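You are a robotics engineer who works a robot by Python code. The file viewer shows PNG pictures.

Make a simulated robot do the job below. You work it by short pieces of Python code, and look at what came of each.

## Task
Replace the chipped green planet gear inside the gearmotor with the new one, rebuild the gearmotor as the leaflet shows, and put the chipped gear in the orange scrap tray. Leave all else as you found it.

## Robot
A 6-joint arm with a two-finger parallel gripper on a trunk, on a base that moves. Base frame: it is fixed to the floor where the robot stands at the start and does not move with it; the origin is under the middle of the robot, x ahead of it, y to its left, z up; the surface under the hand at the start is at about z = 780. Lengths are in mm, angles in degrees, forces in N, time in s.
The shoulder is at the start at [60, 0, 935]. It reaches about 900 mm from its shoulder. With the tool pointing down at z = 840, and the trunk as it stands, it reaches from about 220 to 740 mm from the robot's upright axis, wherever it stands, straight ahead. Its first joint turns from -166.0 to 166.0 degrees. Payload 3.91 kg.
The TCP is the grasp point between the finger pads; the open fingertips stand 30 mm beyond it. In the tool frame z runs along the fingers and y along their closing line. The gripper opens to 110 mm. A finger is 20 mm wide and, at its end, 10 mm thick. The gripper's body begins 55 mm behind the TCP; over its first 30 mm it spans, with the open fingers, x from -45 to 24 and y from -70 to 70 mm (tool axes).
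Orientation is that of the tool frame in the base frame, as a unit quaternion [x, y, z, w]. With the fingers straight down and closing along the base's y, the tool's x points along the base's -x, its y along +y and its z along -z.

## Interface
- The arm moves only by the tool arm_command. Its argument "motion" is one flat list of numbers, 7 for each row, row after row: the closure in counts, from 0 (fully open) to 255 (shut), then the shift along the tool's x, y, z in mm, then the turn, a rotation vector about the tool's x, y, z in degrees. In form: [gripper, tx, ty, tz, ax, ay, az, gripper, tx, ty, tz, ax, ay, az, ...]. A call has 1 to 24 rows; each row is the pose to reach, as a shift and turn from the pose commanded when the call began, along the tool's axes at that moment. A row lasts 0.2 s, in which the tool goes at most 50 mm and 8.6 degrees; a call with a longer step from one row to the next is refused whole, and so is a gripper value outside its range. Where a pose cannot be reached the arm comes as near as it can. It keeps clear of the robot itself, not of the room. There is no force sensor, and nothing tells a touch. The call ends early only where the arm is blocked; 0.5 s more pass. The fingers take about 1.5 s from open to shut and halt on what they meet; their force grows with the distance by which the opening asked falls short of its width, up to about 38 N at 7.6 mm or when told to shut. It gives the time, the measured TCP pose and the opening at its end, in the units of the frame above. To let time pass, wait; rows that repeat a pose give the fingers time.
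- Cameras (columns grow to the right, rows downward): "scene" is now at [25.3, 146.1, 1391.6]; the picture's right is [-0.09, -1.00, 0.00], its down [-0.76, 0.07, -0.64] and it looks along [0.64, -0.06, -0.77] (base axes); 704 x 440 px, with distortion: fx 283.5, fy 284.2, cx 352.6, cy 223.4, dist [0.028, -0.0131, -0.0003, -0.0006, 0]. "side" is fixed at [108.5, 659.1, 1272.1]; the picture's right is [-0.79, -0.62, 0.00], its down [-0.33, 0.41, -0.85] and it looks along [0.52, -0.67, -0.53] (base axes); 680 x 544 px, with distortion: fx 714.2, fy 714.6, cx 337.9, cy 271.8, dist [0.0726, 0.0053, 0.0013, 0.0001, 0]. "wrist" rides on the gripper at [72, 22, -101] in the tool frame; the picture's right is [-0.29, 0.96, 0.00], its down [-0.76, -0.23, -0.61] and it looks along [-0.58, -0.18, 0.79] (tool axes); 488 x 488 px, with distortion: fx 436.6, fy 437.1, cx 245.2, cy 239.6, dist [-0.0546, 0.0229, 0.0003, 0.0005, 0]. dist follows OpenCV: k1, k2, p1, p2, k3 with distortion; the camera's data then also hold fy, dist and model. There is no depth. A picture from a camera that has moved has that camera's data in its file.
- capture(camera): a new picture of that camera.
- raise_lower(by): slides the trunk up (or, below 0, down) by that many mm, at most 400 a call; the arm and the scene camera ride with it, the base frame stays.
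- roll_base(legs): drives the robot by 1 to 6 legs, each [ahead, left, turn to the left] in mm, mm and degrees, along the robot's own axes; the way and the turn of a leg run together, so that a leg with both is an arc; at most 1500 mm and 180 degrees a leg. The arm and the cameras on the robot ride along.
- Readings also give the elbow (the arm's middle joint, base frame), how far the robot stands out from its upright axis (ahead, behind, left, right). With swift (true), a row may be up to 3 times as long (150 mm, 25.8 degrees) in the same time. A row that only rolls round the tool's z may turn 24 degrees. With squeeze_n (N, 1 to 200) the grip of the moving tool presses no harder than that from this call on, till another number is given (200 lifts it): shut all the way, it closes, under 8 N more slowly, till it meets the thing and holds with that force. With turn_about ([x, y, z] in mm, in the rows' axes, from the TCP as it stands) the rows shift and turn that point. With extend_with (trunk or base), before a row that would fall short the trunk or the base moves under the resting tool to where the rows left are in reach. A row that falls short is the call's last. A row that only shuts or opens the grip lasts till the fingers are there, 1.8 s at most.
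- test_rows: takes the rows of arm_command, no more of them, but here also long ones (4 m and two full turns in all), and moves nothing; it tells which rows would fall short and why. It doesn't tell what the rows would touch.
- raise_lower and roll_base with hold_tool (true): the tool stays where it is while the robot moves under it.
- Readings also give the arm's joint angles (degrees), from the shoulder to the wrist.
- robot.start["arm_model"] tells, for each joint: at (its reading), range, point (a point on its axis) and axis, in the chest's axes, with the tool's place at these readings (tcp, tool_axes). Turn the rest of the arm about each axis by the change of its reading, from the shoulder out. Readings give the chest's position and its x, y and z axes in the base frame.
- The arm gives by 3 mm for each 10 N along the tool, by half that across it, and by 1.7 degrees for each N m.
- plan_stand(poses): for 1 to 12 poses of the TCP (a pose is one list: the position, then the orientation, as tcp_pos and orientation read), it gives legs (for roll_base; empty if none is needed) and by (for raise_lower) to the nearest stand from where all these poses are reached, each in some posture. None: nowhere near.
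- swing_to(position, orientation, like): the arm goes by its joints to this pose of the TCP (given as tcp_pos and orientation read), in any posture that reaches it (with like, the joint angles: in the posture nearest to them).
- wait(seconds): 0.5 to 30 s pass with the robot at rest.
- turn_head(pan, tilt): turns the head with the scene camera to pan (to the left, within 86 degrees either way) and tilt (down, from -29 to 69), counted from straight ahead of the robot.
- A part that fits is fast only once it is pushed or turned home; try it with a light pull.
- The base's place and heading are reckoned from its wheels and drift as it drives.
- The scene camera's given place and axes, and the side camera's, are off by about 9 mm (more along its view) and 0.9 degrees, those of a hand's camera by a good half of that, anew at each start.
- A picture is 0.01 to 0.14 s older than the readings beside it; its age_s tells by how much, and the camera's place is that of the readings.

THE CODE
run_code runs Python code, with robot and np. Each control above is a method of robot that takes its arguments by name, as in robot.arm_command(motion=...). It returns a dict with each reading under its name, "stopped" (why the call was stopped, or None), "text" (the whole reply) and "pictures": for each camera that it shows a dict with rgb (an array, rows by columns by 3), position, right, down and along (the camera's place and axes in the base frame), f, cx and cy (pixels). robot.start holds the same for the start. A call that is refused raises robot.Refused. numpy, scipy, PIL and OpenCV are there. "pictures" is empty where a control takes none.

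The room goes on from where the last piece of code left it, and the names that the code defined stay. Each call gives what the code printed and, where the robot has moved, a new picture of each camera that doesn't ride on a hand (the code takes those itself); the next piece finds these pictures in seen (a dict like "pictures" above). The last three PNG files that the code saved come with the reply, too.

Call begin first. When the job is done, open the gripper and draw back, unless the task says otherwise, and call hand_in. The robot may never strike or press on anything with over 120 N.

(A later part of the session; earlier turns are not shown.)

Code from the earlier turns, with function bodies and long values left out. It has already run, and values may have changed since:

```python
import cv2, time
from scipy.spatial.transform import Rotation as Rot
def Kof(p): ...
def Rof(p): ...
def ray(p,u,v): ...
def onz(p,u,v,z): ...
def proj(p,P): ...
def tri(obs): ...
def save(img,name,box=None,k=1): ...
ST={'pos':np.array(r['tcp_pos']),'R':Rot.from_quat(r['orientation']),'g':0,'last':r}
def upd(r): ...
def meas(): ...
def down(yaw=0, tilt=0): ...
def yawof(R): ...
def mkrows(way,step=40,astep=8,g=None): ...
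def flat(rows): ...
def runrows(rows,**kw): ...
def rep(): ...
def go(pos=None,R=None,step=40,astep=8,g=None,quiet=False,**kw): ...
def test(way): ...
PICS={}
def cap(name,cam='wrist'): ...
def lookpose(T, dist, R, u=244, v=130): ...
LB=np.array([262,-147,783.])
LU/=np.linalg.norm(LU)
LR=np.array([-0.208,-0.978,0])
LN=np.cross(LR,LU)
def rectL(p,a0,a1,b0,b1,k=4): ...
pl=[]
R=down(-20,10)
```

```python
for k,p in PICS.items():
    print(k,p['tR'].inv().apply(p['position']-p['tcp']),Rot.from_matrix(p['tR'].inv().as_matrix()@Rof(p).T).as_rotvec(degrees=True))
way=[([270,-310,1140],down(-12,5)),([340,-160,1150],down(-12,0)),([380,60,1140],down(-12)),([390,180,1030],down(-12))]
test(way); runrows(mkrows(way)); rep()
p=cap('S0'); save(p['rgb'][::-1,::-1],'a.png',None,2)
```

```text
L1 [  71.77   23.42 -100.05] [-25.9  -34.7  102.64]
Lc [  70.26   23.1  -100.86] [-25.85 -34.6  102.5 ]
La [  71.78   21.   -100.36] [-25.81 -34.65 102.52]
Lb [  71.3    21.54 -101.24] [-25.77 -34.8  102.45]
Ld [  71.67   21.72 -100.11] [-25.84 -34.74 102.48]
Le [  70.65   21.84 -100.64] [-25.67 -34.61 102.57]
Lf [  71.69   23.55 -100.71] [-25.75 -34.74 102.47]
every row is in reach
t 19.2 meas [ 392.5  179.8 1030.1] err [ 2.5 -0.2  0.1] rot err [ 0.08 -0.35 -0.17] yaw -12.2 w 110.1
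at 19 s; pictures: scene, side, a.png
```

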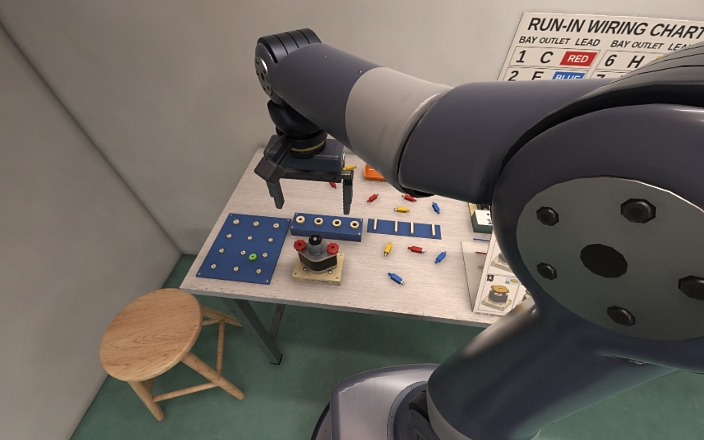

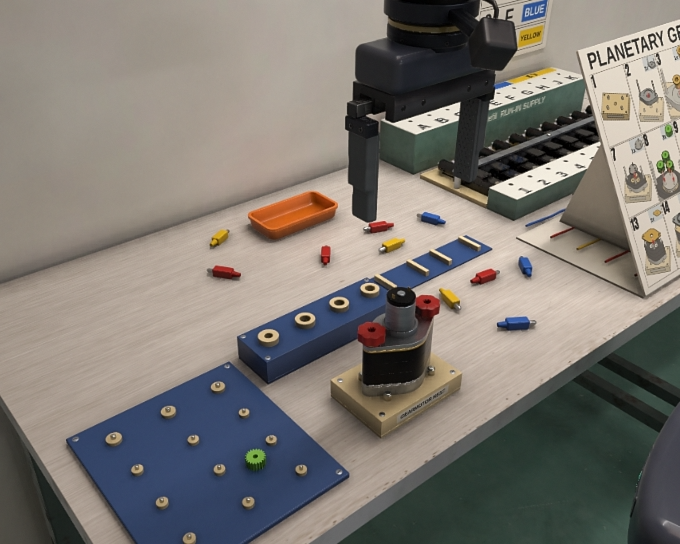

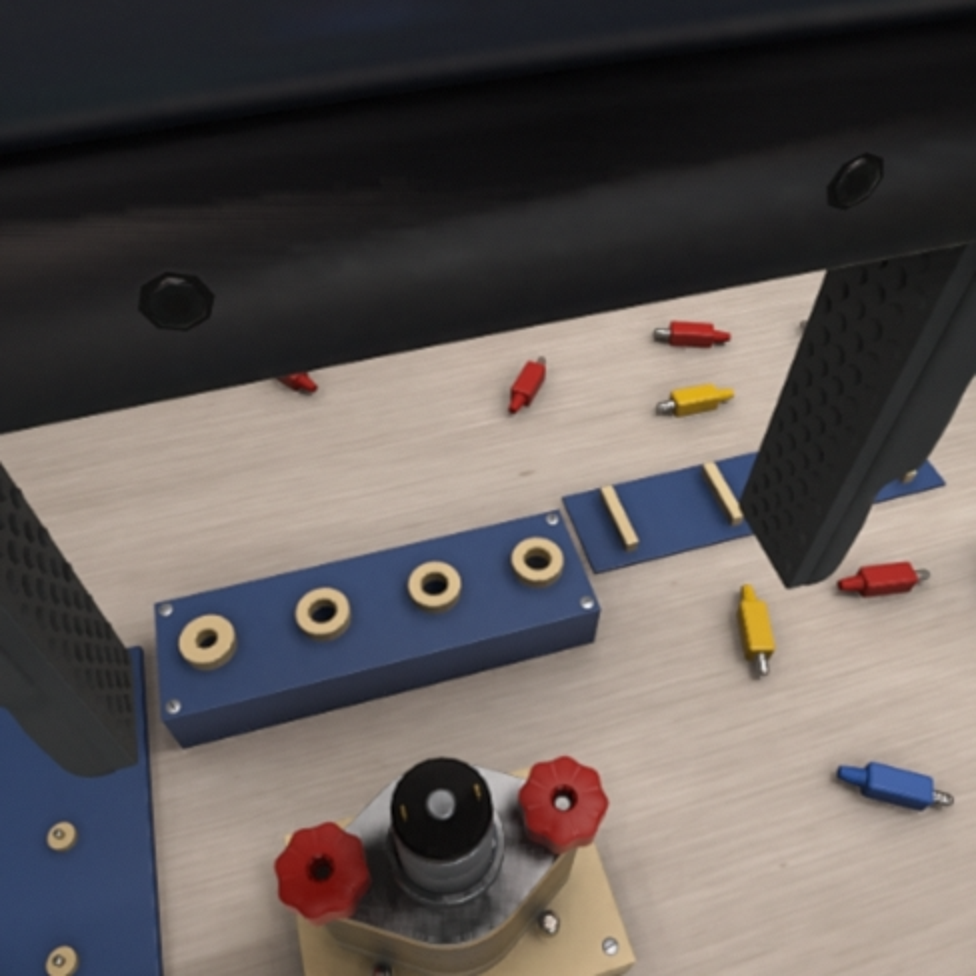

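```python
for k,p in PICS.items():
    print(k,p['cR'].inv().apply(p['position']-p['cpos']),Rot.from_matrix(p['cR'].inv().as_matrix()@Rof(p).T).as_rotvec(degrees=True))
for i in range(4):
    go(ST['pos']+[0,0,-5]); p=cap('tmp'); print(p['position'],Rot.from_matrix(Rof(p).T).as_rotvec(degrees=True), ST['last']['joint angles'], ST['last']['chest position'])
```

```text
L1 [  69.91   22.25 -100.43] [-26.01 -34.35 102.47]
Lc [  69.44   23.52 -101.59] [-25.71 -34.38 102.49]
La [  72.16   21.66 -100.22] [-25.88 -34.35 102.45]
Lb [  71.8    23.79 -100.43] [-25.63 -34.58 102.44]
Ld [  70.26   22.31 -101.05] [-25.92 -34.63 102.54]
Le [  68.83   22.41 -100.73] [-25.76 -34.5  102.63]
Lf [ 69.99  22.97 -99.62] [-26.   -34.58 102.58]
S0 [  69.73   21.68 -101.1 ] [-26.13 -34.78 102.81]
t 19.7 meas [ 389.5  180.3 1024.8] err [-0.5  0.3 -0.2] rot err [ 0.08 -0.35 -0.17] yaw -12.2 w 110.1
[ 325.4  215.9 1126.3] [125.57  73.65  25.52] [-28.5, 11.6, 0.0, 84.6, 0.0, 83.4, 40.7] [0.8, 0.1, 935.2]
t 20.2 meas [ 391.1  181.1 1020.1] err [1.1 1.1 0.1] rot err [ 0.08 -0.35 -0.17] yaw -12.2 w 110.1
[ 326.4  217.  1122. ] [125.71  73.74  25.57] [-28.5, 11.8, 0.0, 85.2, 0.0, 82.6, 40.7] [0.8, 0.1, 935.2]
t 20.8 meas [ 391.6  181.  1015.5] err [1.6 1.  0.5] rot err [ 0.09 -0.24 -0.17] yaw -12.2 w 110.1
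[ 325.5  216.4 1116.8] [125.55  73.77  25.38] [-28.5, 12.0, 0.0, 86.0, 0.0, 81.7, 40.7] [0.8, 0.1, 935.2]
t 21.4 meas [ 390.2  180.5 1010.9] err [0.2 0.5 0.9] rot err [ 0.08 -0.35 -0.17] yaw -12.2 w 110.1
[ 325.   216.2 1110.4] [125.58  73.67  25.53] [-28.5, 12.1, 0.0, 86.7, 0.0, 80.8, 40.7] [0.8, 0.1, 935.2]
at 21 s; pictures: scene, side
```

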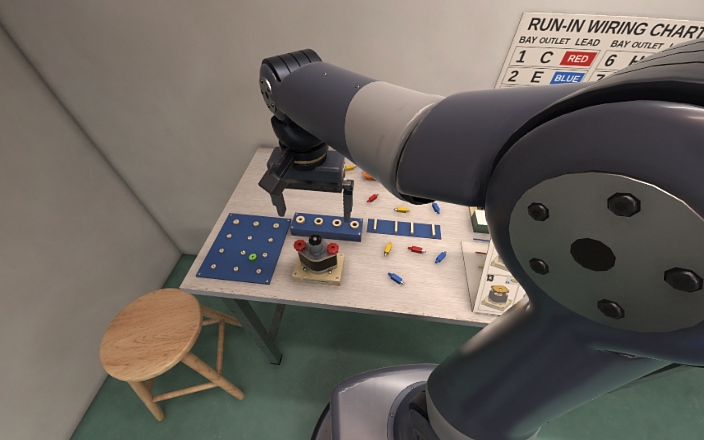

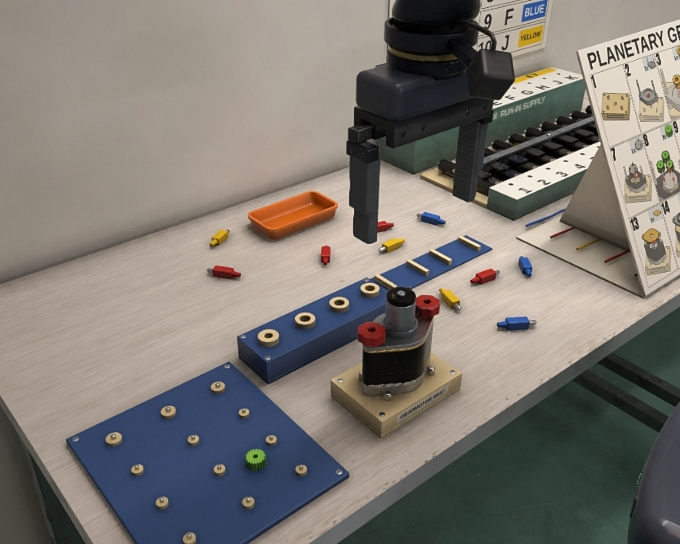

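```python
SV=[]
plan=[((400,190,830),-12,0,270),((470,380,790),-12,0,300),((470,380,790),40,0,300),((440,290,800),80,0,300),((400,190,830),80,0,270),((400,190,830),130,0,270),((400,190,830),170,0,270),((500,170,800),125,0,300),((480,60,790),60,0,300),((500,170,800),10,0,300),((480,0,790),-12,0,300),((440,140,800),-60,0,300),((400,190,830),-100,0,270),((440,300,800),-100,0,300),((400,190,830),-60,0,270)]
pl=[]
for T,y,t,d in plan:
    R=down(y,t); P=lookpose(T,d,R); pl.append((P,R)); print(P)
test(pl[:8]); 
```

```text
[372.66 205.98 976.92]
[432.31 401.81 964.46]
[429.61 363.73 964.46]
[419.52 251.57 974.46]
[384.98 162.12 976.92]
[411.7  160.58 976.92]
[427.88 174.98 976.92]
[512.69 128.34 974.46]
[447.61  30.89 964.46]
[456.88 176.1  974.46]
[442.31  21.81 964.46]
[430.99 182.6  974.46]
[415.02 217.88 976.92]
[460.48 338.43 974.46]
[393.58 221.01 976.92]
would fall short: row 7, 8 (row 7: joint 6 at its end (1 is at the shoulder); short by 4.0 mm and 43.0 degrees; another posture of the arm reaches the last pose; with extend_with the robot looks for a place from which the rows are in reach)
at 21 s; pictures: scene, side
```

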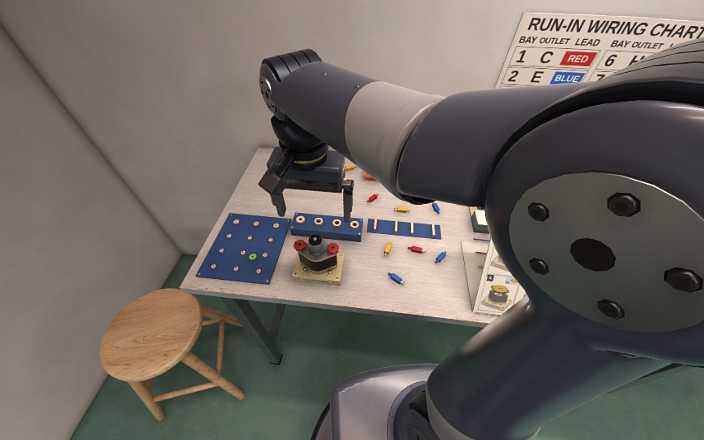

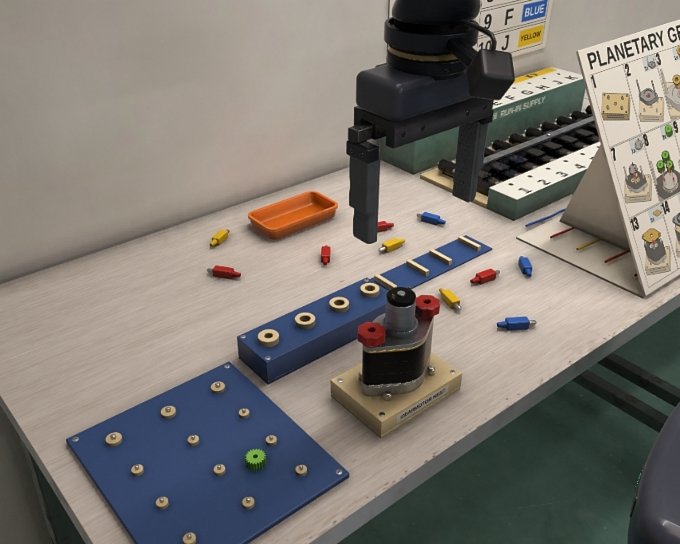

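```python
for i,(P,R) in enumerate(pl):
    go(P,R,quiet=True); upd(robot.wait(seconds=0.5)); rep(); cap('S%d'%(i+1))
def sheet(imgs,name,cols=3,k=1):
    h,w=imgs[0].shape[:2]; n=len(imgs); rows=(n+cols-1)//cols
    o=np.zeros((rows*h,cols*w,3),np.uint8)
    for i,m in enumerate(imgs): o[i//cols*h:(i//cols+1)*h,i%cols*w:(i%cols+1)*w]=m
    save(o,name,None,k)
ims=[PICS['S%d'%i]['rgb'][:330][::-1,::-1] for i in range(1,16)]
sheet(ims[:9],'a.png'); sheet(ims[9:],'b.png')
```

```text
t 22.9 meas [373.4 206.1 977.4] err [0.74 0.12 0.48] rot err [ 0.14  0.22 -0.17] yaw -12.2 w 110.1
t 25.0 meas [433.4 401.8 964.3] err [ 1.09 -0.01 -0.16] rot err [ 0.02  0.23 -0.17] yaw -12.2 w 110.1
t 27.2 meas [429.8 364.4 965.2] err [0.19 0.67 0.74] rot err [0.11 0.04 0.13] yaw 40.1 w 110.1
t 29.2 meas [420.2 251.3 973.9] err [ 0.68 -0.27 -0.56] rot err [-0.09 -0.07 -0.14] yaw 79.9 w 110.1
t 30.8 meas [385.3 163.  977.3] err [0.32 0.88 0.38] rot err [-0.09 -0.07 -0.14] yaw 79.9 w 110.1
t 33.1 meas [412.7 160.1 976.9] err [ 1.   -0.48 -0.02] rot err [ 0.21 -0.1  -0.05] yaw 129.9 w 110.1
t 35.1 meas [428.2 175.  977.5] err [0.32 0.02 0.58] rot err [ 0.11 -0.01  0.02] yaw 170.0 w 110.1
t 37.7 meas [512.  129.7 975.3] err [-0.69  1.36  0.84] rot err [ 0.05  0.1  -0.03] yaw 125.0 w 110.1
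t 40.4 meas [446.7  31.3 964.6] err [-0.91  0.41  0.14] rot err [ 0.06 -0.1   0.1 ] yaw 60.1 w 110.1
t 43.4 meas [456.3 177.4 974.3] err [-0.58  1.3  -0.16] rot err [-0.11 -0.01 -0.02] yaw 10.0 w 110.1
t 45.5 meas [442.4  22.6 964.1] err [ 0.09  0.79 -0.36] rot err [ 0.25  0.2  -0.06] yaw -12.1 w 110.1
t 47.8 meas [431.6 182.7 975.3] err [0.61 0.1  0.84] rot err [ 0.06  0.1  -0.  ] yaw -60.0 w 110.1
t 50.5 meas [415.1 219.2 978.1] err [0.08 1.32 1.18] rot err [ 0.    0.   -0.07] yaw -100.1 w 110.1
t 52.3 meas [460.8 339.9 975.5] err [0.32 1.47 1.04] rot err [ 0.    0.   -0.07] yaw -100.1 w 110.1
t 54.3 meas [393.4 221.1 977.1] err [-0.18  0.09  0.18] rot err [ 0.04 -0.16 -0.  ] yaw -60.0 w 110.1
at 54 s; pictures: scene, side, a.png, b.png
```

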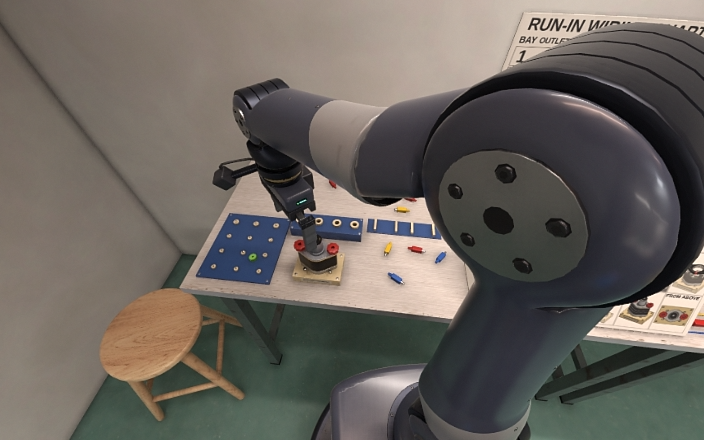

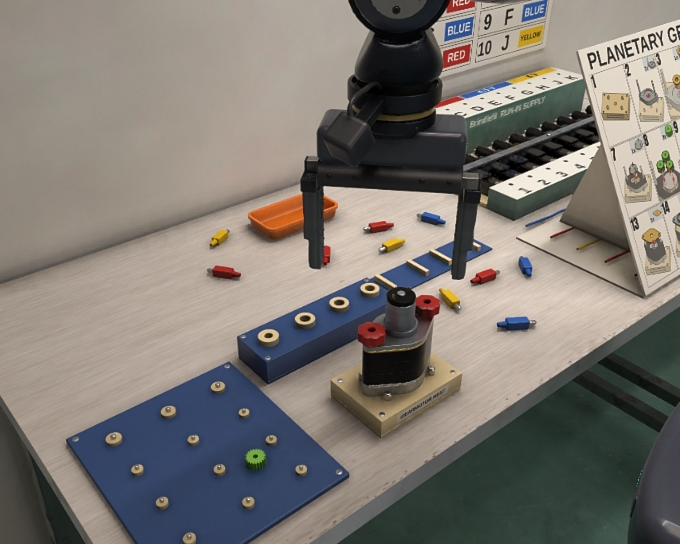

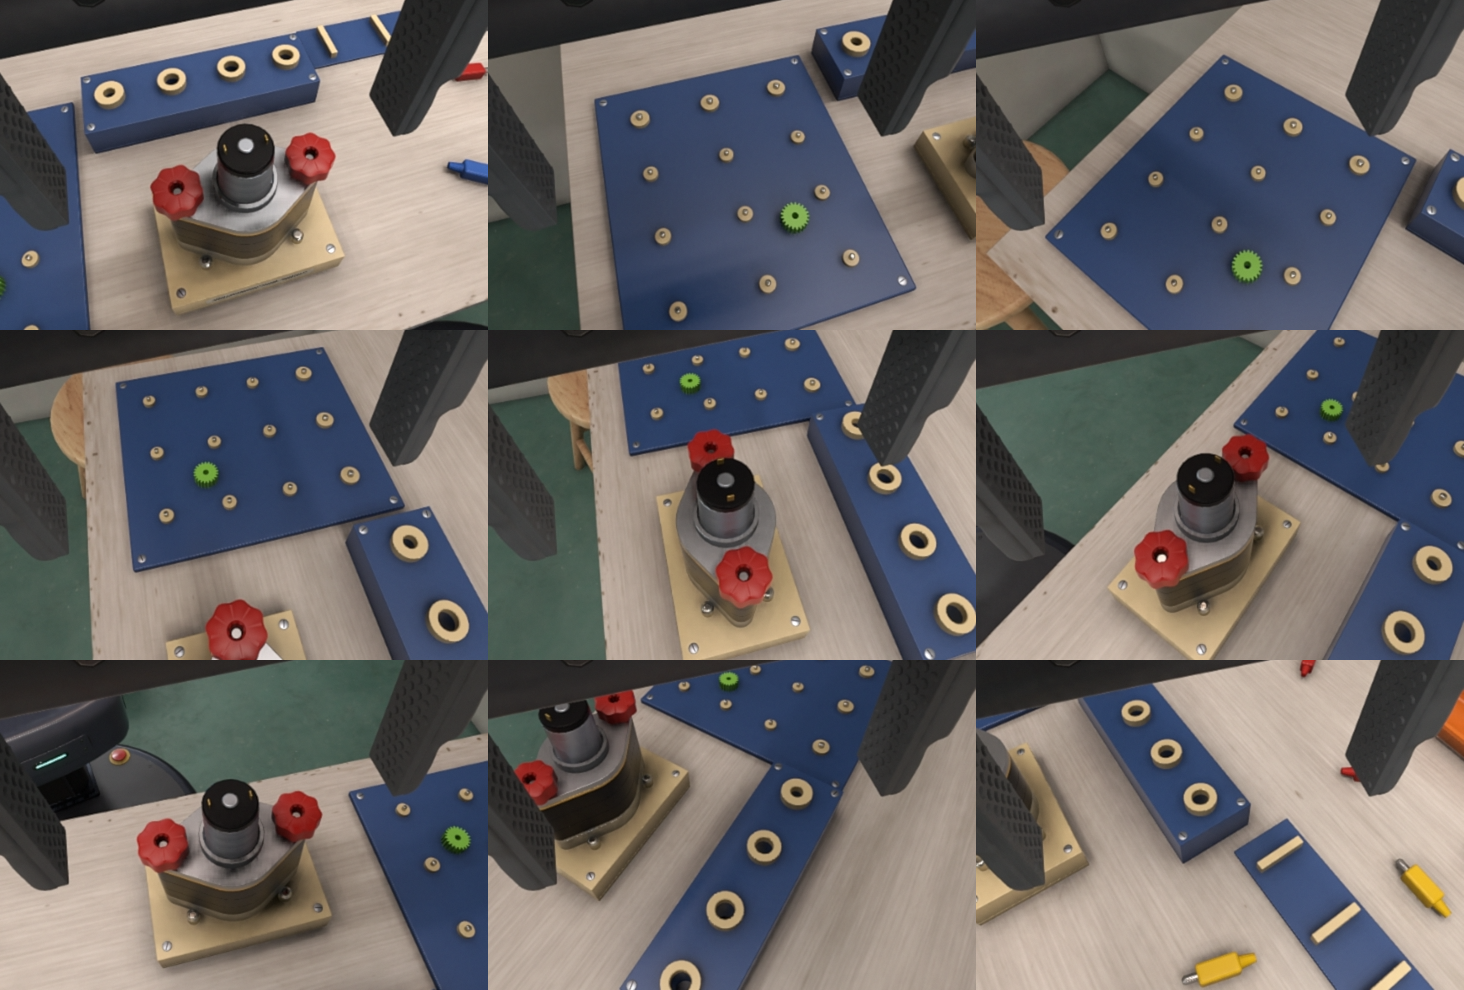

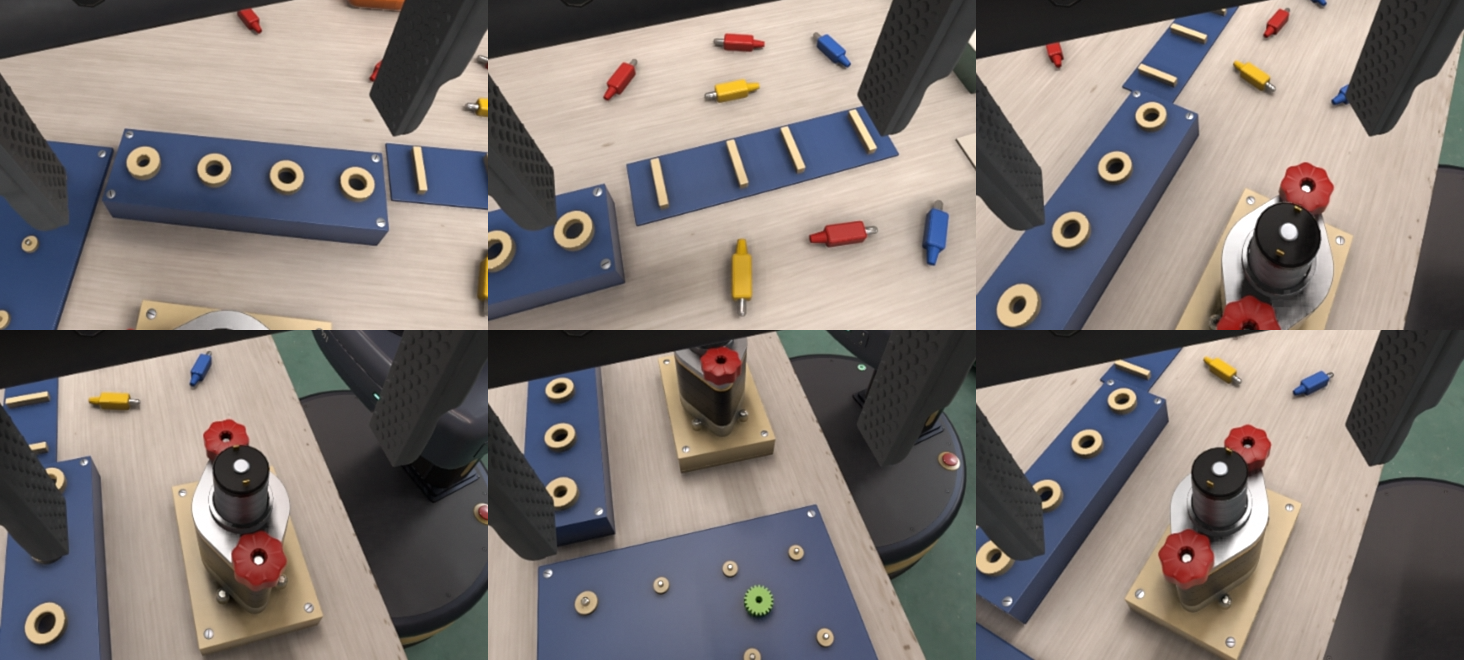

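```python
from scipy.optimize import least_squares
from scipy import ndimage as ndi
K0=Kof(PICS['S1']); D0=np.array(PICS['S1']['dist'],float)
HE0_t=np.mean([PICS['S%d'%i]['tR'].inv().apply(PICS['S%d'%i]['position']-PICS['S%d'%i]['tcp']) for i in range(16)],0)
HE0_R=Rot.from_matrix([PICS['S%d'%i]['tR'].inv().as_matrix()@Rof(PICS['S%d'%i]).T for i in range(16)]).mean()
print(HE0_t,HE0_R.as_rotvec(degrees=True))
pick={
1:dict(K1=(87,80),K2=(91,127),K3=(293,38),K4=(312,77),C1=(109,93),C2=(171,79),C3=(231,66),C4=(286,55),M=(246,145),NL=(177,189),NR=(310,154),N2=(181,293),N4=(331,248),B3=(64,110)),
2:dict(B1=(603,103),B3=(794,62),B4=(902,281),K1=(820,33),K2=(847,73),C1=(856,41),G=(795,215),P00=(640,118),P01=(709,102),P02=(775,87),P10=(650,173),P11=(726,154),P12=(798,136),P20=(663,236),P21=(745,213),P22=(822,191),P30=(678,310),P31=(767,283),P32=(850,257),N1=(935,137)),
3:dict(B1=(1225,62),B2=(1058,235),B3=(1405,160),K1=(1453,157),K2=(1431,210),G=(1247,265),P00=(1233,92),P01=(1293,126),P02=(1359,164),P10=(1196,133),P11=(1258,172),P12=(1328,216),P20=(1155,178),P21=(1219,224),P22=(1292,275),P30=(1108,230),P31=(1174,283)),
4:dict(B1=(319,353),B2=(122,386),B3=(393,500),B4=(141,559),K1=(426,514),K2=(362,528),C1=(410,543),C2=(448,621),G=(206,472),P00=(304,373),P10=(252,382),P20=(201,391),P30=(149,400),P01=(325,419),P11=(269,430),P21=(214,440),P31=(157,452),P02=(349,474),P12=(289,488),P22=(229,501),P32=(166,515),NL=(236,630),N1=(284,624),N2=(179,652)),
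5:dict(B4=(636,446),B3=(848,404),K2=(818,415),K4=(929,654),C2=(885,477),C3=(918,540),M=(726,480),NR=(743,575),N2=(667,503),N4=(695,649),N3=(796,621),G=(690,381)),
6:dict(M=(1205,475),NR=(1161,558),NL=(1246,454),N4=(1122,585),N3=(1201,649),N1=(1287,524),K2=(1405,527),K1=(1460,545),C1=(1433,563),C2=(1404,631),G=(1331,407),B4=(1243,424)),
7:dict(M=(230,800),NR=(162,843),NL=(297,813),N3=(167,946),N1=(318,908),B4=(359,797),G=(457,837),P32=(403,809),P22=(432,864),P12=(466,929)),
8:dict(K2=(777,767),K1=(834,793),K4=(631,986),C1=(796,792),C2=(764,845),C3=(725,910),N1=(678,773),N3=(595,881),G=(728,678),P02=(821,746)),
9:dict(C2=(1135,711),C3=(1166,751),C4=(1200,799),K4=(1183,836),K3=(1240,802),N3=(1068,849),N1=(1021,752)),
10:dict(K1=(130,135),K2=(111,194),K3=(376,159),K4=(381,223),C1=(143,161),C2=(214,168),C3=(287,175),C4=(357,182),N1=(151,314),B3=(102,154),P02=(30,243)),
11:dict(K3=(598,192),K4=(606,265),C4=(573,228)),
12:dict(K3=(1136,94),K4=(1190,116),C4=(1151,115),C3=(1114,166),C2=(1070,230),C1=(1018,305),M=(1289,232),NR=(1307,188),N3=(1251,201),N4=(1340,241)),
13:dict(K4=(84,463),C1=(45,622),M=(241,466),NL=(258,558),N3=(182,492),N1=(208,634),N2=(308,608)),
14:dict(N1=(685,449),N2=(765,434),B4=(811,514),B3=(547,573),G=(759,600),P02=(586,602),P12=(661,584),P22=(730,568),P32=(796,551),P31=(825,636),C1=(561,492),C2=(560,435),C3=(559,388),N3=(667,363)),
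15:dict(M=(1220,468),NL=(1186,558),NR=(1248,444),N1=(1139,594),N2=(1230,642),N4=(1289,508),K4=(1158,401),K3=(1110,383),C4=(1122,399),C3=(1086,442),K2=(1007,602)),
}
obs=[]
for i,dd in pick.items():
    for n,(x,y) in dd.items(): obs.append((i,n,487-x%488,329-y%330))
names=sorted({o[1] for o in obs if sum(q[1]==o[1] for q in obs)>1}); obs=[o for o in obs if o[1] in names]
X0=np.array([tri([(PICS['S%d'%i],u,v) for i,m,u,v in obs if m==n])[0] for n in names])
def undist(uv): return cv2.undistortPoints(np.array(uv,float).reshape(-1,1,2),K0,D0).reshape(-1,2)
oi=np.array([o[0]-1 for o in obs]); on=np.array([names.index(o[1]) for o in obs]); oxy=undist([o[2:] for o in obs])
CP=np.array([PICS['S%d'%i]['cpos'] for i in range(1,16)]); CR=Rot.concatenate([PICS['S%d'%i]['cR'] for i in range(1,16)])
def unpack(x):
    ht=HE0_t+x[:3]; hR=Rot.from_rotvec(x[3:6],degrees=True)*HE0_R
    d=x[6:96].reshape(15,6); tp=CP+d[:,:3]; tR=Rot.from_rotvec(d[:,3:],degrees=True)*CR
    return ht,hR,d,tp+tR.apply(ht),tR*hR
def res(x):
    ht,hR,d,cp,cR=unpack(x); X=x[96:].reshape(-1,3)
    c=cR[oi].inv().apply(X[on]-cp[oi]); e=(c[:,:2]/c[:,2:]-oxy)*437
    return np.r_[e.ravel()/0.6,x[:3]/4,x[3:6]/0.5,(d[:,:3]/0.3).ravel(),(d[:,3:]/0.08).ravel()]
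sol=least_squares(res,np.r_[np.zeros(96),X0.ravel()],loss='soft_l1'); x=sol.x
ht,hR,d,cp,cR=unpack(x); print(x[:6]); print(d); e=res(x)[:2*len(obs)]*0.6; print(e.std(),[(obs[i//2][:2],round(e[i],1)) for i in np.where(abs(e)>1.5)[0]])
PT=dict(zip(names,x[96:].reshape(-1,3)))
for n in names: print(n,PT[n])
```

```text
[  71.41   22.05 -100.97] [-25.82 -34.77 102.55]
[ 0.61 -2.51  0.55  0.41 -0.31 -0.3 ]
[[ 0.03 -0.16  0.05 -0.04 -0.   -0.18]
 [ 0.05 -0.1  -0.07 -0.01 -0.   -0.07]
 [ 0.06  0.3  -0.07  0.1  -0.01  0.06]
 [ 0.04 -0.04 -0.2  -0.03 -0.01  0.06]
 [-0.51  0.09  0.23  0.03  0.03 -0.01]
 [ 0.52 -0.21  0.02 -0.02 -0.07 -0.07]
 [ 0.22 -0.15  0.04 -0.02 -0.03  0.  ]
 [-1.03  0.63  0.25  0.07  0.15  0.06]
 [-0.09  0.02  0.04  0.02  0.02  0.01]
 [ 0.1  -0.18 -0.19 -0.06 -0.02 -0.  ]
 [-0.02  0.08 -0.04  0.01  0.01  0.01]
 [ 0.01 -0.05 -0.14  0.03  0.01 -0.02]
 [ 0.21  0.13  0.34  0.02 -0.05  0.03]
 [-0.06  0.24 -0.04  0.04  0.02  0.04]
 [-0.25 -0.22 -0.09 -0.05  0.01 -0.02]]
6.656082648399378 [((2, 'K1'), np.float64(-2.8)), ((4, 'K2'), np.float64(-1.7)), ((5, 'K2'), np.float64(-1.7)), ((5, 'N4'), np.float64(1.6)), ((6, 'K1'), np.float64(-13.7)), ((6, 'K1'), np.float64(-21.0)), ((8, 'N1'), np.float64(2.0)), ((8, 'N3'), np.float64(4.1)), ((8, 'N3'), np.float64(4.3)), ((9, 'C4'), np.float64(1.6)), ((10, 'P02'), np.float64(-26.3)), ((10, 'P02'), np.float64(66.9)), ((13, 'K4'), np.float64(1.6)), ((13, 'C1'), np.float64(2.7)), ((13, 'C1'), np.float64(-101.1))]
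B1 [593.22 425.34 783.65]
B2 [410.46 465.42 785.95]
B3 [556.85 267.49 784.87]
B4 [375.42 308.21 783.59]
C1 [529.65 230.36 815.32]
C2 [519.52 183.92 815.28]
C3 [509.34 136.92 815.12]
C4 [499.08  91.89 814.74]
G [440.14 346.14 794.06]
K1 [555.98 242.55 808.52]
K2 [511.25 252.42 809.01]
K3 [517.94  72.22 808.37]
K4 [472.89  82.51 808.56]
M [397.38 186.94 900.05]
N1 [438.44 227.04 800.45]
N2 [377.77 240.52 799.86]
N3 [417.16 133.33 799.94]
N4 [356.65 146.62 800.02]
NL [405.51 222.46 873.01]
NR [389.51 151.55 872.57]
P00 [562.66 405.24 788.34]
P01 [550.67 351.8  788.67]
P02 [537.87 298.77 789.5 ]
P10 [515.61 416.09 788.51]
P11 [503.35 362.38 789.32]
P12 [491.25 308.71 789.45]
P20 [470.37 426.02 789.04]
P21 [458.36 372.51 789.8 ]
P22 [446.65 318.99 789.35]
P30 [425.83 435.91 789.64]
P31 [414.03 382.49 789.28]
P32 [401.9  329.   789.27]
at 54 s; pictures: none, as the robot has not moved
```

```python
HE={'t':ht,'R':hR}
def setcam(p,tp=None,tR=None):
    tp=p['cpos'] if tp is None else tp; tR=p['cR'] if tR is None else tR
    p['etp'],p['etR']=np.array(tp),tR
    p['position']=tp+tR.apply(HE['t']); M=(tR*HE['R']).as_matrix()
    p['right'],p['down'],p['along']=M[:,0],M[:,1],M[:,2]
    return p
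for i in range(15): setcam(PICS['S%d'%(i+1)],CP[i]+d[i,:3],Rot.from_rotvec(d[i,3:],degrees=True)*CR[i])
def pj(p,P):
    c=(np.asarray(P,float)-p['position'])@Rof(p).T
    x=c[...,0]/c[...,2];y=c[...,1]/c[...,2];r2=x*x+y*y;k1,k2,p1,p2,k3=p['dist']
    f=1+k1*r2+k2*r2*r2
    return np.stack([p['f']*(x*f+2*p1*x*y+p2*(r2+2*x*x))+p['cx'],p['fy']*(y*f+p1*(r2+2*y*y)+2*p2*x*y)+p['cy']],-1)
def ortho(p,C,half,k=8,grid=0):
    a=(np.arange(int(2*half*k))+0.5)/k-half
    Y,X=np.meshgrid(-a,-a); P=np.stack([X+C[0],Y+C[1],0*X+C[2]],-1)
    uv=pj(p,P).astype(np.float32); im=cv2.remap(p['rgb'],uv[...,0],uv[...,1],cv2.INTER_CUBIC)
    if grid:
        ov=im.copy()
        for g in np.arange(-(half//grid)*grid,half,grid):
            q=int((g+half)*k); c=(255,255,0) if abs(g)<1e-6 else (0,255,255)
            cv2.line(ov,(q,0),(q,im.shape[0]),c,1); cv2.line(ov,(0,q),(im.shape[0],q),c,1)
        im=cv2.addWeighted(im,0.7,ov,0.3,0)
    return im
S=lambda i:PICS['S%d'%i]
ims=[ortho(S(i),PT[n],20,8,5) for i,n in [(10,'C1'),(10,'C2'),(10,'C3'),(10,'C4'),(2,'P02'),(2,'P22'),(2,'G'),(3,'G'),(1,'M'),(1,'NL'),(1,'NR'),(1,'N2')]]
sheet(ims,'a.png',4)
```

```text
at 54 s; pictures: a.png
```

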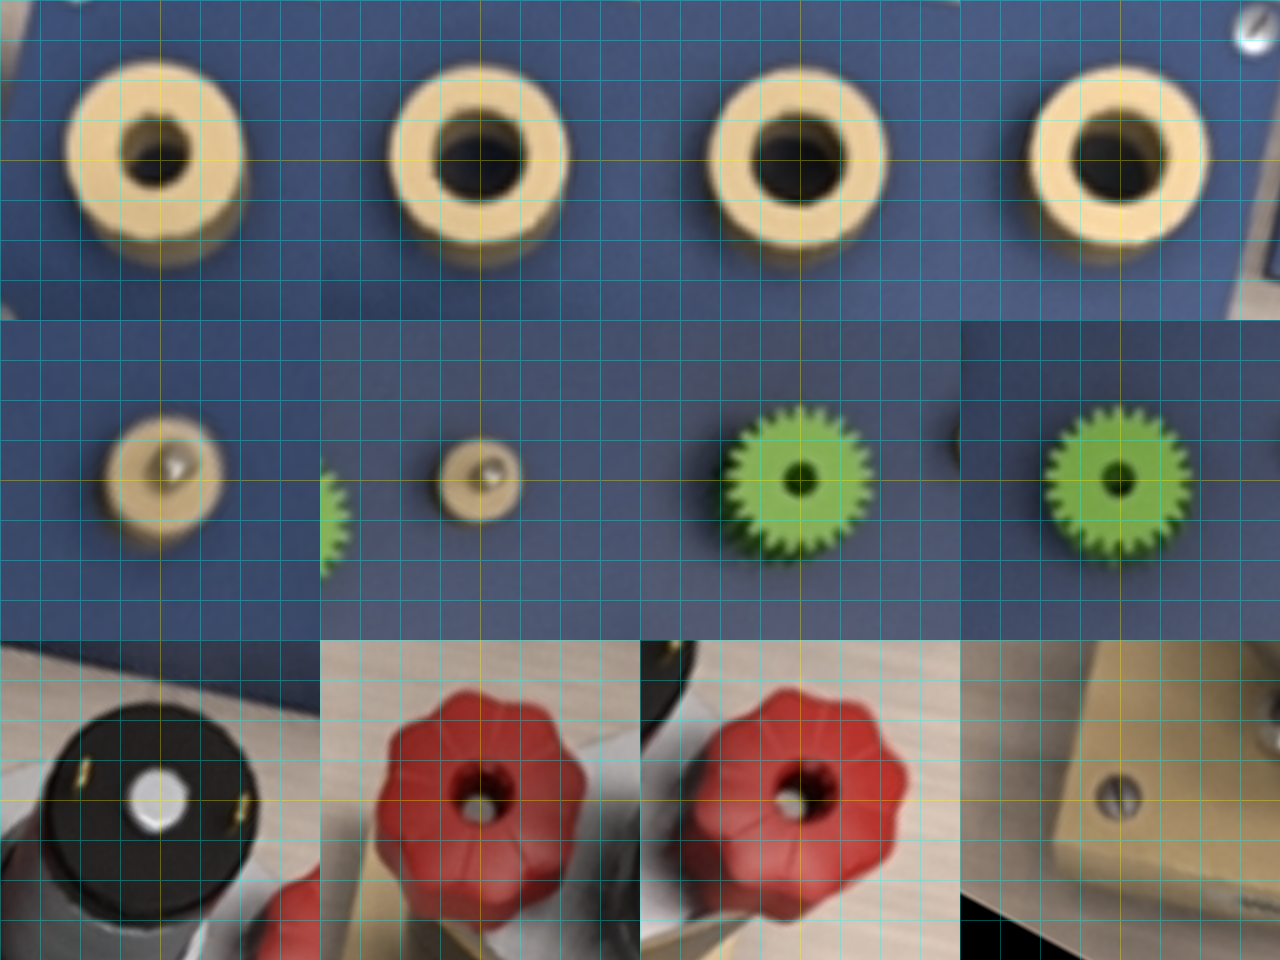

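```python
def bp(p,uv,z):
    xy=cv2.undistortPoints(np.array(uv,float).reshape(-1,1,2),Kof(p),np.array(p['dist'],float)).reshape(-1,2)
    dd=np.c_[xy,np.ones(len(xy))]@Rof(p); o=p['position']
    return o+dd*((z-o[2])/dd[:,2])[:,None]
def chan(p,w):
    key=('ch',)+tuple(w)
    if key not in p: p[key]=ndi.gaussian_filter(p['rgb'].astype(float)@np.array(w,float),0.6)
    return p[key]
def edges(p,P,Nw,w,sign,rng=3.0,thr=8,mask=None):
    # P: 3D points on the edge, Nw: 3D outward normals; sign=+1: brighter inside; 0: either
    uv=pj(p,P); Tw=np.cross([0,0,1.],Nw) if Nw.shape[1]==3 else None
    t=pj(p,P+0.05*Tw)-uv; t/=np.linalg.norm(t,axis=1)[:,None]; n=np.c_[t[:,1],-t[:,0]]
    nn=pj(p,P+0.05*Nw)-uv; sc=(n*nn).sum(1)/0.05; n*=np.sign(sc)[:,None]; sc=abs(sc)
    ss=np.arange(-rng,rng+.01,0.125); q=uv[:,None]+ss[None,:,None]*n[:,None]
    im=chan(p,w); H,W=im.shape
    f=lambda q:ndi.map_coordinates(im,[q[...,1],q[...,0]],order=3,mode='nearest')
    g=f(q-0.5*n[:,None])-f(q+0.5*n[:,None]); g=abs(g) if sign==0 else g*sign
    j=g.argmax(1); I=np.arange(len(j)); ok=(j>0)&(j<len(ss)-1)&(g[I,j]>thr)&(uv[:,0]>4)&(uv[:,0]<W-5)&(uv[:,1]>4)&(uv[:,1]<H-5)
    e=q[I,j]
    if mask is not None:
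        ui=np.clip(uv.round().astype(int),0,W-1); ok&=mask[ui[:,1],ui[:,0]]
    return e[ok],sc[ok],ok
def circ(C,r,n=32,a0=0,a1=360):
    a=np.radians(np.linspace(a0,a1,n,endpoint=False)); N=np.c_[np.cos(a),np.sin(a),0*a]; return np.array(C)+r*N,N
MASK=np.ones((488,488),np.uint8)
cv2.fillPoly(MASK,[np.array([(0,365),(0,280),(25,245),(45,240),(70,195),(95,189),(123,232),(80,347),(487,265),(487,260),(415,165),(415,100),(440,93),(487,120),(487,487),(0,487)],np.int32)],0)
MASK=MASK.astype(bool)
CIRC=[]  # name, centre name, radius id, w, sign
RAD={'co':11.0,'ci':6.0,'ci1':4.4,'ps':5.1,'pl':7.1,'sc':2.7,'ns':2.8,'m':3.6,'g':2.1}
for n in names:
    if n[0]=='C': CIRC+=[(n,'co',(1,0,0),1),(n,'ci1' if n=='C1' else 'ci',(1,0,0),-1)]
    if n[0]=='P': CIRC+=[(n,'pl' if n[1]=='0' else 'ps',(1,0,0),1)]
    if n[0] in 'BK': CIRC+=[(n,'sc',(1,0,-0.6),1)]
    if n[0]=='N' and n[1] in '1234': CIRC+=[(n,'ns',(1,0,-1),-1)]
    if n=='M': CIRC+=[(n,'m',(0,1,0),1)]
    if n=='G': CIRC+=[(n,'g',(0,1,0),-1)]
for n in names:
    if n[0]=='P': PT[n][2]=788.5
from scipy.sparse import lil_matrix
rn=list(RAD)
def BA(keys,rng,sp=0.4,sr=0.1):
    E=[]
    for i,k in enumerate(keys):
        p=PICS[k]
        for n,ri,w,sg in CIRC:
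            c=(PT[n]-p['position'])@p['along']
            u=pj(p,PT[n])
            if c<50 or not(0<u[0]<488 and 0<u[1]<360): continue
            m=24 if RAD[ri]>4 else 12
            P,N=circ(PT[n],RAD[ri],m); e,sc,ok=edges(p,P,N,w,sg,rng,10 if n[0] in 'CPM' else 5,MASK)
            if ok.sum()<0.7*m: continue
            for a,b in zip(undist(e),sc): E.append((i,names.index(n),rn.index(ri),a[0],a[1],b,0.3 if n[0] in 'CPMG' else 0.5))
    E=np.array(E); ei,en,er=E[:,:3].astype(int).T; nk=len(keys)
    CP=np.array([PICS[k]['cpos'] for k in keys]); CR=Rot.concatenate([PICS[k]['cR'] for k in keys])
    dv=np.c_[E[:,3:5],np.ones(len(E))]; o1=6+6*nk; o2=o1+3*len(names)
    X00=np.array([PT[n] for n in names])
    def un(x):
        ht=HE0_t+x[:3]; hR=Rot.from_rotvec(x[3:6],degrees=True)*HE0_R
        d=x[6:o1].reshape(nk,6); tp=CP+d[:,:3]; tR=Rot.from_rotvec(d[:,3:],degrees=True)*CR
        return ht,hR,d,tp,tR
    def res(x):
        ht,hR,d,tp,tR=un(x); cp=tp+tR.apply(ht); M=(tR*hR).as_matrix(); X=x[o1:o2].reshape(-1,3)
        dd=np.einsum('nij,nj->ni',M[ei],dv); o=cp[ei]; Q=o+dd*((X[en,2]-o[:,2])/dd[:,2])[:,None]
        e=(np.linalg.norm(Q-X[en],axis=1)-x[o2:][er])*E[:,5]/E[:,6]
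        e=np.sign(e)*np.sqrt(np.log1p(e*e))
        return np.r_[e,x[:3]/4,x[3:6]/0.5,(d[:,:3]/sp).ravel(),(d[:,3:]/sr).ravel(),(X-X00).ravel()/5]
    x0=np.r_[HE['t']-HE0_t,(HE['R']*HE0_R.inv()).as_rotvec(degrees=True),np.ravel([np.r_[PICS[k]['etp']-PICS[k]['cpos'],(PICS[k]['etR']*PICS[k]['cR'].inv()).as_rotvec(degrees=True)] for k in keys]),X00.ravel(),[RAD[r] for r in rn]]
    sol=least_squares(res,x0,max_nfev=25); x=sol.x; ht,hR,d,tp,tR=un(x); HE['t'],HE['R']=ht,hR
    for i,k in enumerate(keys): setcam(PICS[k],tp[i],tR[i])
    for j,n in enumerate(names): PT[n]=x[o1+3*j:o1+3*j+3].copy()
    for j,r_ in enumerate(rn): RAD[r_]=x[o2+j]
    print('n',len(E),'rms',res(x)[:len(E)].std(),'HE',x[:6]); return d,sol
keys=['S%d'%i for i in range(1,16)]
t0=time.time()
for rng in (3,2,1.5): d,sol=BA(keys,rng)
print(time.time()-t0); print(d); print(RAD)
cov=np.linalg.inv(sol.jac.T@sol.jac); print(np.sqrt(np.diag(cov))[:6])
for n in names: print(n,PT[n])
```

```text
n 4170 rms 0.4583569073737581 HE [ 0.02 -3.07  0.8   0.3  -0.19 -0.31]
n 4190 rms 0.43111509125198294 HE [-0.02 -3.09  0.71  0.3  -0.18 -0.31]
n 4188 rms 0.42717955728879886 HE [-0.03 -3.11  0.67  0.3  -0.18 -0.31]
28.18417239189148
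[[ 0.14 -0.52  0.09 -0.05  0.02 -0.17]
 [ 0.54 -0.05 -0.33 -0.03  0.09 -0.15]
 [ 0.08  0.16 -0.    0.09 -0.01  0.1 ]
 [-0.07 -0.19 -0.13 -0.08 -0.03 -0.01]
 [-0.6   0.03  0.23 -0.02 -0.01 -0.02]
 [ 0.84 -0.62  0.22  0.03  0.03 -0.05]
 [ 0.28 -0.18  0.27 -0.11 -0.04 -0.04]
 [-0.65  0.69  0.3   0.02  0.18  0.15]
 [-0.05  0.46 -0.39 -0.02 -0.04  0.13]
 [ 0.12 -0.25 -0.7  -0.15 -0.03  0.02]
 [-0.07  0.23 -0.04  0.05  0.03 -0.02]
 [-0.09  0.32  0.21  0.05  0.06 -0.05]
 [ 0.22 -0.22  0.3  -0.02 -0.02  0.04]
 [-0.07  0.52  0.26 -0.    0.04  0.02]
 [-0.62 -0.39 -0.29 -0.06 -0.08  0.07]]
{'co': np.float64(11.01612825566069), 'ci': np.float64(5.858629123039451), 'ci1': np.float64(4.4665824124591875), 'ps': np.float64(5.080417383167564), 'pl': np.float64(7.119784015881217), 'sc': np.float64(2.7988185766177223), 'ns': np.float64(2.7568163535552284), 'm': np.float64(3.5990254757558047), 'g': np.float64(1.9993028705945428)}
[0.21 0.19 0.94 0.03 0.03 0.07]
B1 [592.75 425.16 784.23]
B2 [411.32 466.28 784.08]
B3 [556.88 267.4  784.77]
B4 [375.66 308.22 784.42]
C1 [530.11 230.47 815.39]
C2 [519.55 183.73 815.46]
C3 [509.02 137.   815.45]
C4 [498.86  92.22 815.56]
G [440.27 346.07 793.57]
K1 [556.19 241.94 808.63]
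K2 [511.44 252.09 808.77]
K3 [517.9   72.6  808.94]
K4 [473.24  82.72 808.81]
M [397.23 186.81 900.62]
N1 [438.17 226.67 800.75]
N2 [377.74 240.29 800.62]
N3 [417.07 133.21 800.79]
N4 [356.68 146.76 800.74]
NL [405.51 222.46 873.01]
NR [389.51 151.55 872.57]
P00 [562.47 405.34 788.4 ]
P01 [550.34 351.72 788.49]
P02 [538.23 298.17 788.57]
P10 [515.74 415.9  788.2 ]
P11 [503.59 362.29 788.43]
P12 [491.46 308.74 788.54]
P20 [470.84 426.   788.3 ]
P21 [458.75 372.42 788.36]
P22 [446.69 318.87 788.49]
P30 [426.01 436.11 788.25]
P31 [413.95 382.53 788.33]
P32 [401.87 328.99 788.4 ]
at 54 s; pictures: none, as the robot has not moved
```

```python
G0=np.mean([PT[n] for n in ('N1','N2','N3','N4')],0)[:2]; Y0=-12.7
RL=Rot.from_euler('z',Y0,degrees=True)
def L(x,y,z): return np.r_[G0,0]+RL.apply([x,y,z])
def toL(P): return RL.inv().apply(np.array(P)-np.r_[G0,0])
for n in names: print(n,toL(PT[n]),end='; ')
def grip(g,n=1,**kw):
    r=runrows([(ST['pos'],ST['R'],g)]*n,**kw); return r['gripper_width']
def cap(name,cam='wrist'):
    p=dict(robot.capture(camera=cam)['pictures'][cam]); p['tcp'],p['tR']=meas(); p['cpos'],p['cR']=ST['pos'].copy(),ST['R']; p['w']=ST['last']['gripper_width']
    if cam=='wrist': setcam(p)
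    PICS[name]=p; return p
def tpj(p,Q): return pj(p,p['etp']+p['etR'].apply(np.array(Q,float).reshape(-1,3)))
go([560,180,1000],down(Y0))
ims=[]
for g in (0,128,185,210,255):
    w=grip(g); upd(robot.wait(seconds=0.5)); p=cap('F%d'%g); print(g,w,p['w'])
def drawlines(p,segs,k,box=None,col=(0,255,255),im=None):
    box=box or (0,0,488,488)
    if im is None:
        im=cv2.resize(np.ascontiguousarray(p['rgb'][box[1]:box[3],box[0]:box[2]]),None,fx=k,fy=k,interpolation=cv2.INTER_CUBIC)
    for sgm in segs:
        uv=(np.asarray(sgm)-[box[0],box[1]]+0.5)*k-0.5
        cv2.polylines(im,[(uv*16).round().astype(np.int32)],False,col,1,cv2.LINE_AA,4)
    return im
def fingers(p,w=None):
    w=p['w'] if w is None else w; o=[]
    for sg in (1,-1):
        a=sg*w/2; b=sg*(w/2+10)
        o.append(tpj(p,[(10,a,0),(10,a,30),(-10,a,30),(-10,a,0)])); o.append(tpj(p,[(10,a,30),(10,b,30),(10,b,0)]))
    return o
def gam(im,g=0.6): return (255*(im/255.)**g).astype(np.uint8)
ims=[gam(drawlines(PICS['F%d'%g],fingers(PICS['F%d'%g]),3,(110,80,370,300)))[::-1,::-1] for g in (128,185,210,255)]
sheet(ims,'a.png',2)
```

```text
B1 [138.13 275.53 784.23]; B2 [-47.9  275.76 784.08]; B3 [137.83 113.75 784.77]; B4 [-47.94 113.73 784.42]; C1 [119.83  71.84 815.39]; C2 [119.8   23.92 815.46]; C3 [119.81 -23.99 815.45]; C4 [119.74 -69.9  815.56]; G [  6.78 164.86 793.57]; K1 [142.75  88.76 808.63]; K2 [ 96.87  88.82 808.77]; K3 [142.63 -84.85 808.94]; K4 [ 96.83 -84.8  808.81]; M [ -0.2    0.03 900.62]; N1 [ 30.98  47.92 800.75]; N2 [-30.97  47.92 800.62]; N3 [ 30.94 -47.89 800.79]; N4 [-30.95 -47.95 800.74]; NL [  0.04  36.63 873.01]; NR [  0.03 -36.06 872.57]; P00 [112.96 249.55 788.4 ]; P01 [112.91 194.57 788.49]; P02 [112.87 139.66 788.57]; P10 [ 65.05 249.57 788.2 ]; P11 [ 64.98 194.6  788.43];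 P12 [ 64.92 139.7  788.54]; P20 [ 19.02 249.55 788.3 ]; P21 [ 19.01 194.62 788.36]; P22 [ 19.02 139.74 788.49]; P30 [-26.94 249.56 788.25]; P31 [-26.91 194.64 788.33]; P32 [-26.93 139.76 788.4 ]; t 56.5 meas [ 560.   180.4 1000.2] err [0.  0.4 0.2] rot err [-0.13 -0.1  -0.16] yaw -12.9 w 110.1
0 110.1 110.1
128 54.9 54.9
185 30.0 30.0
210 19.7 19.7
255 0.1 0.1
at 62 s; pictures: scene, side, a.png
```

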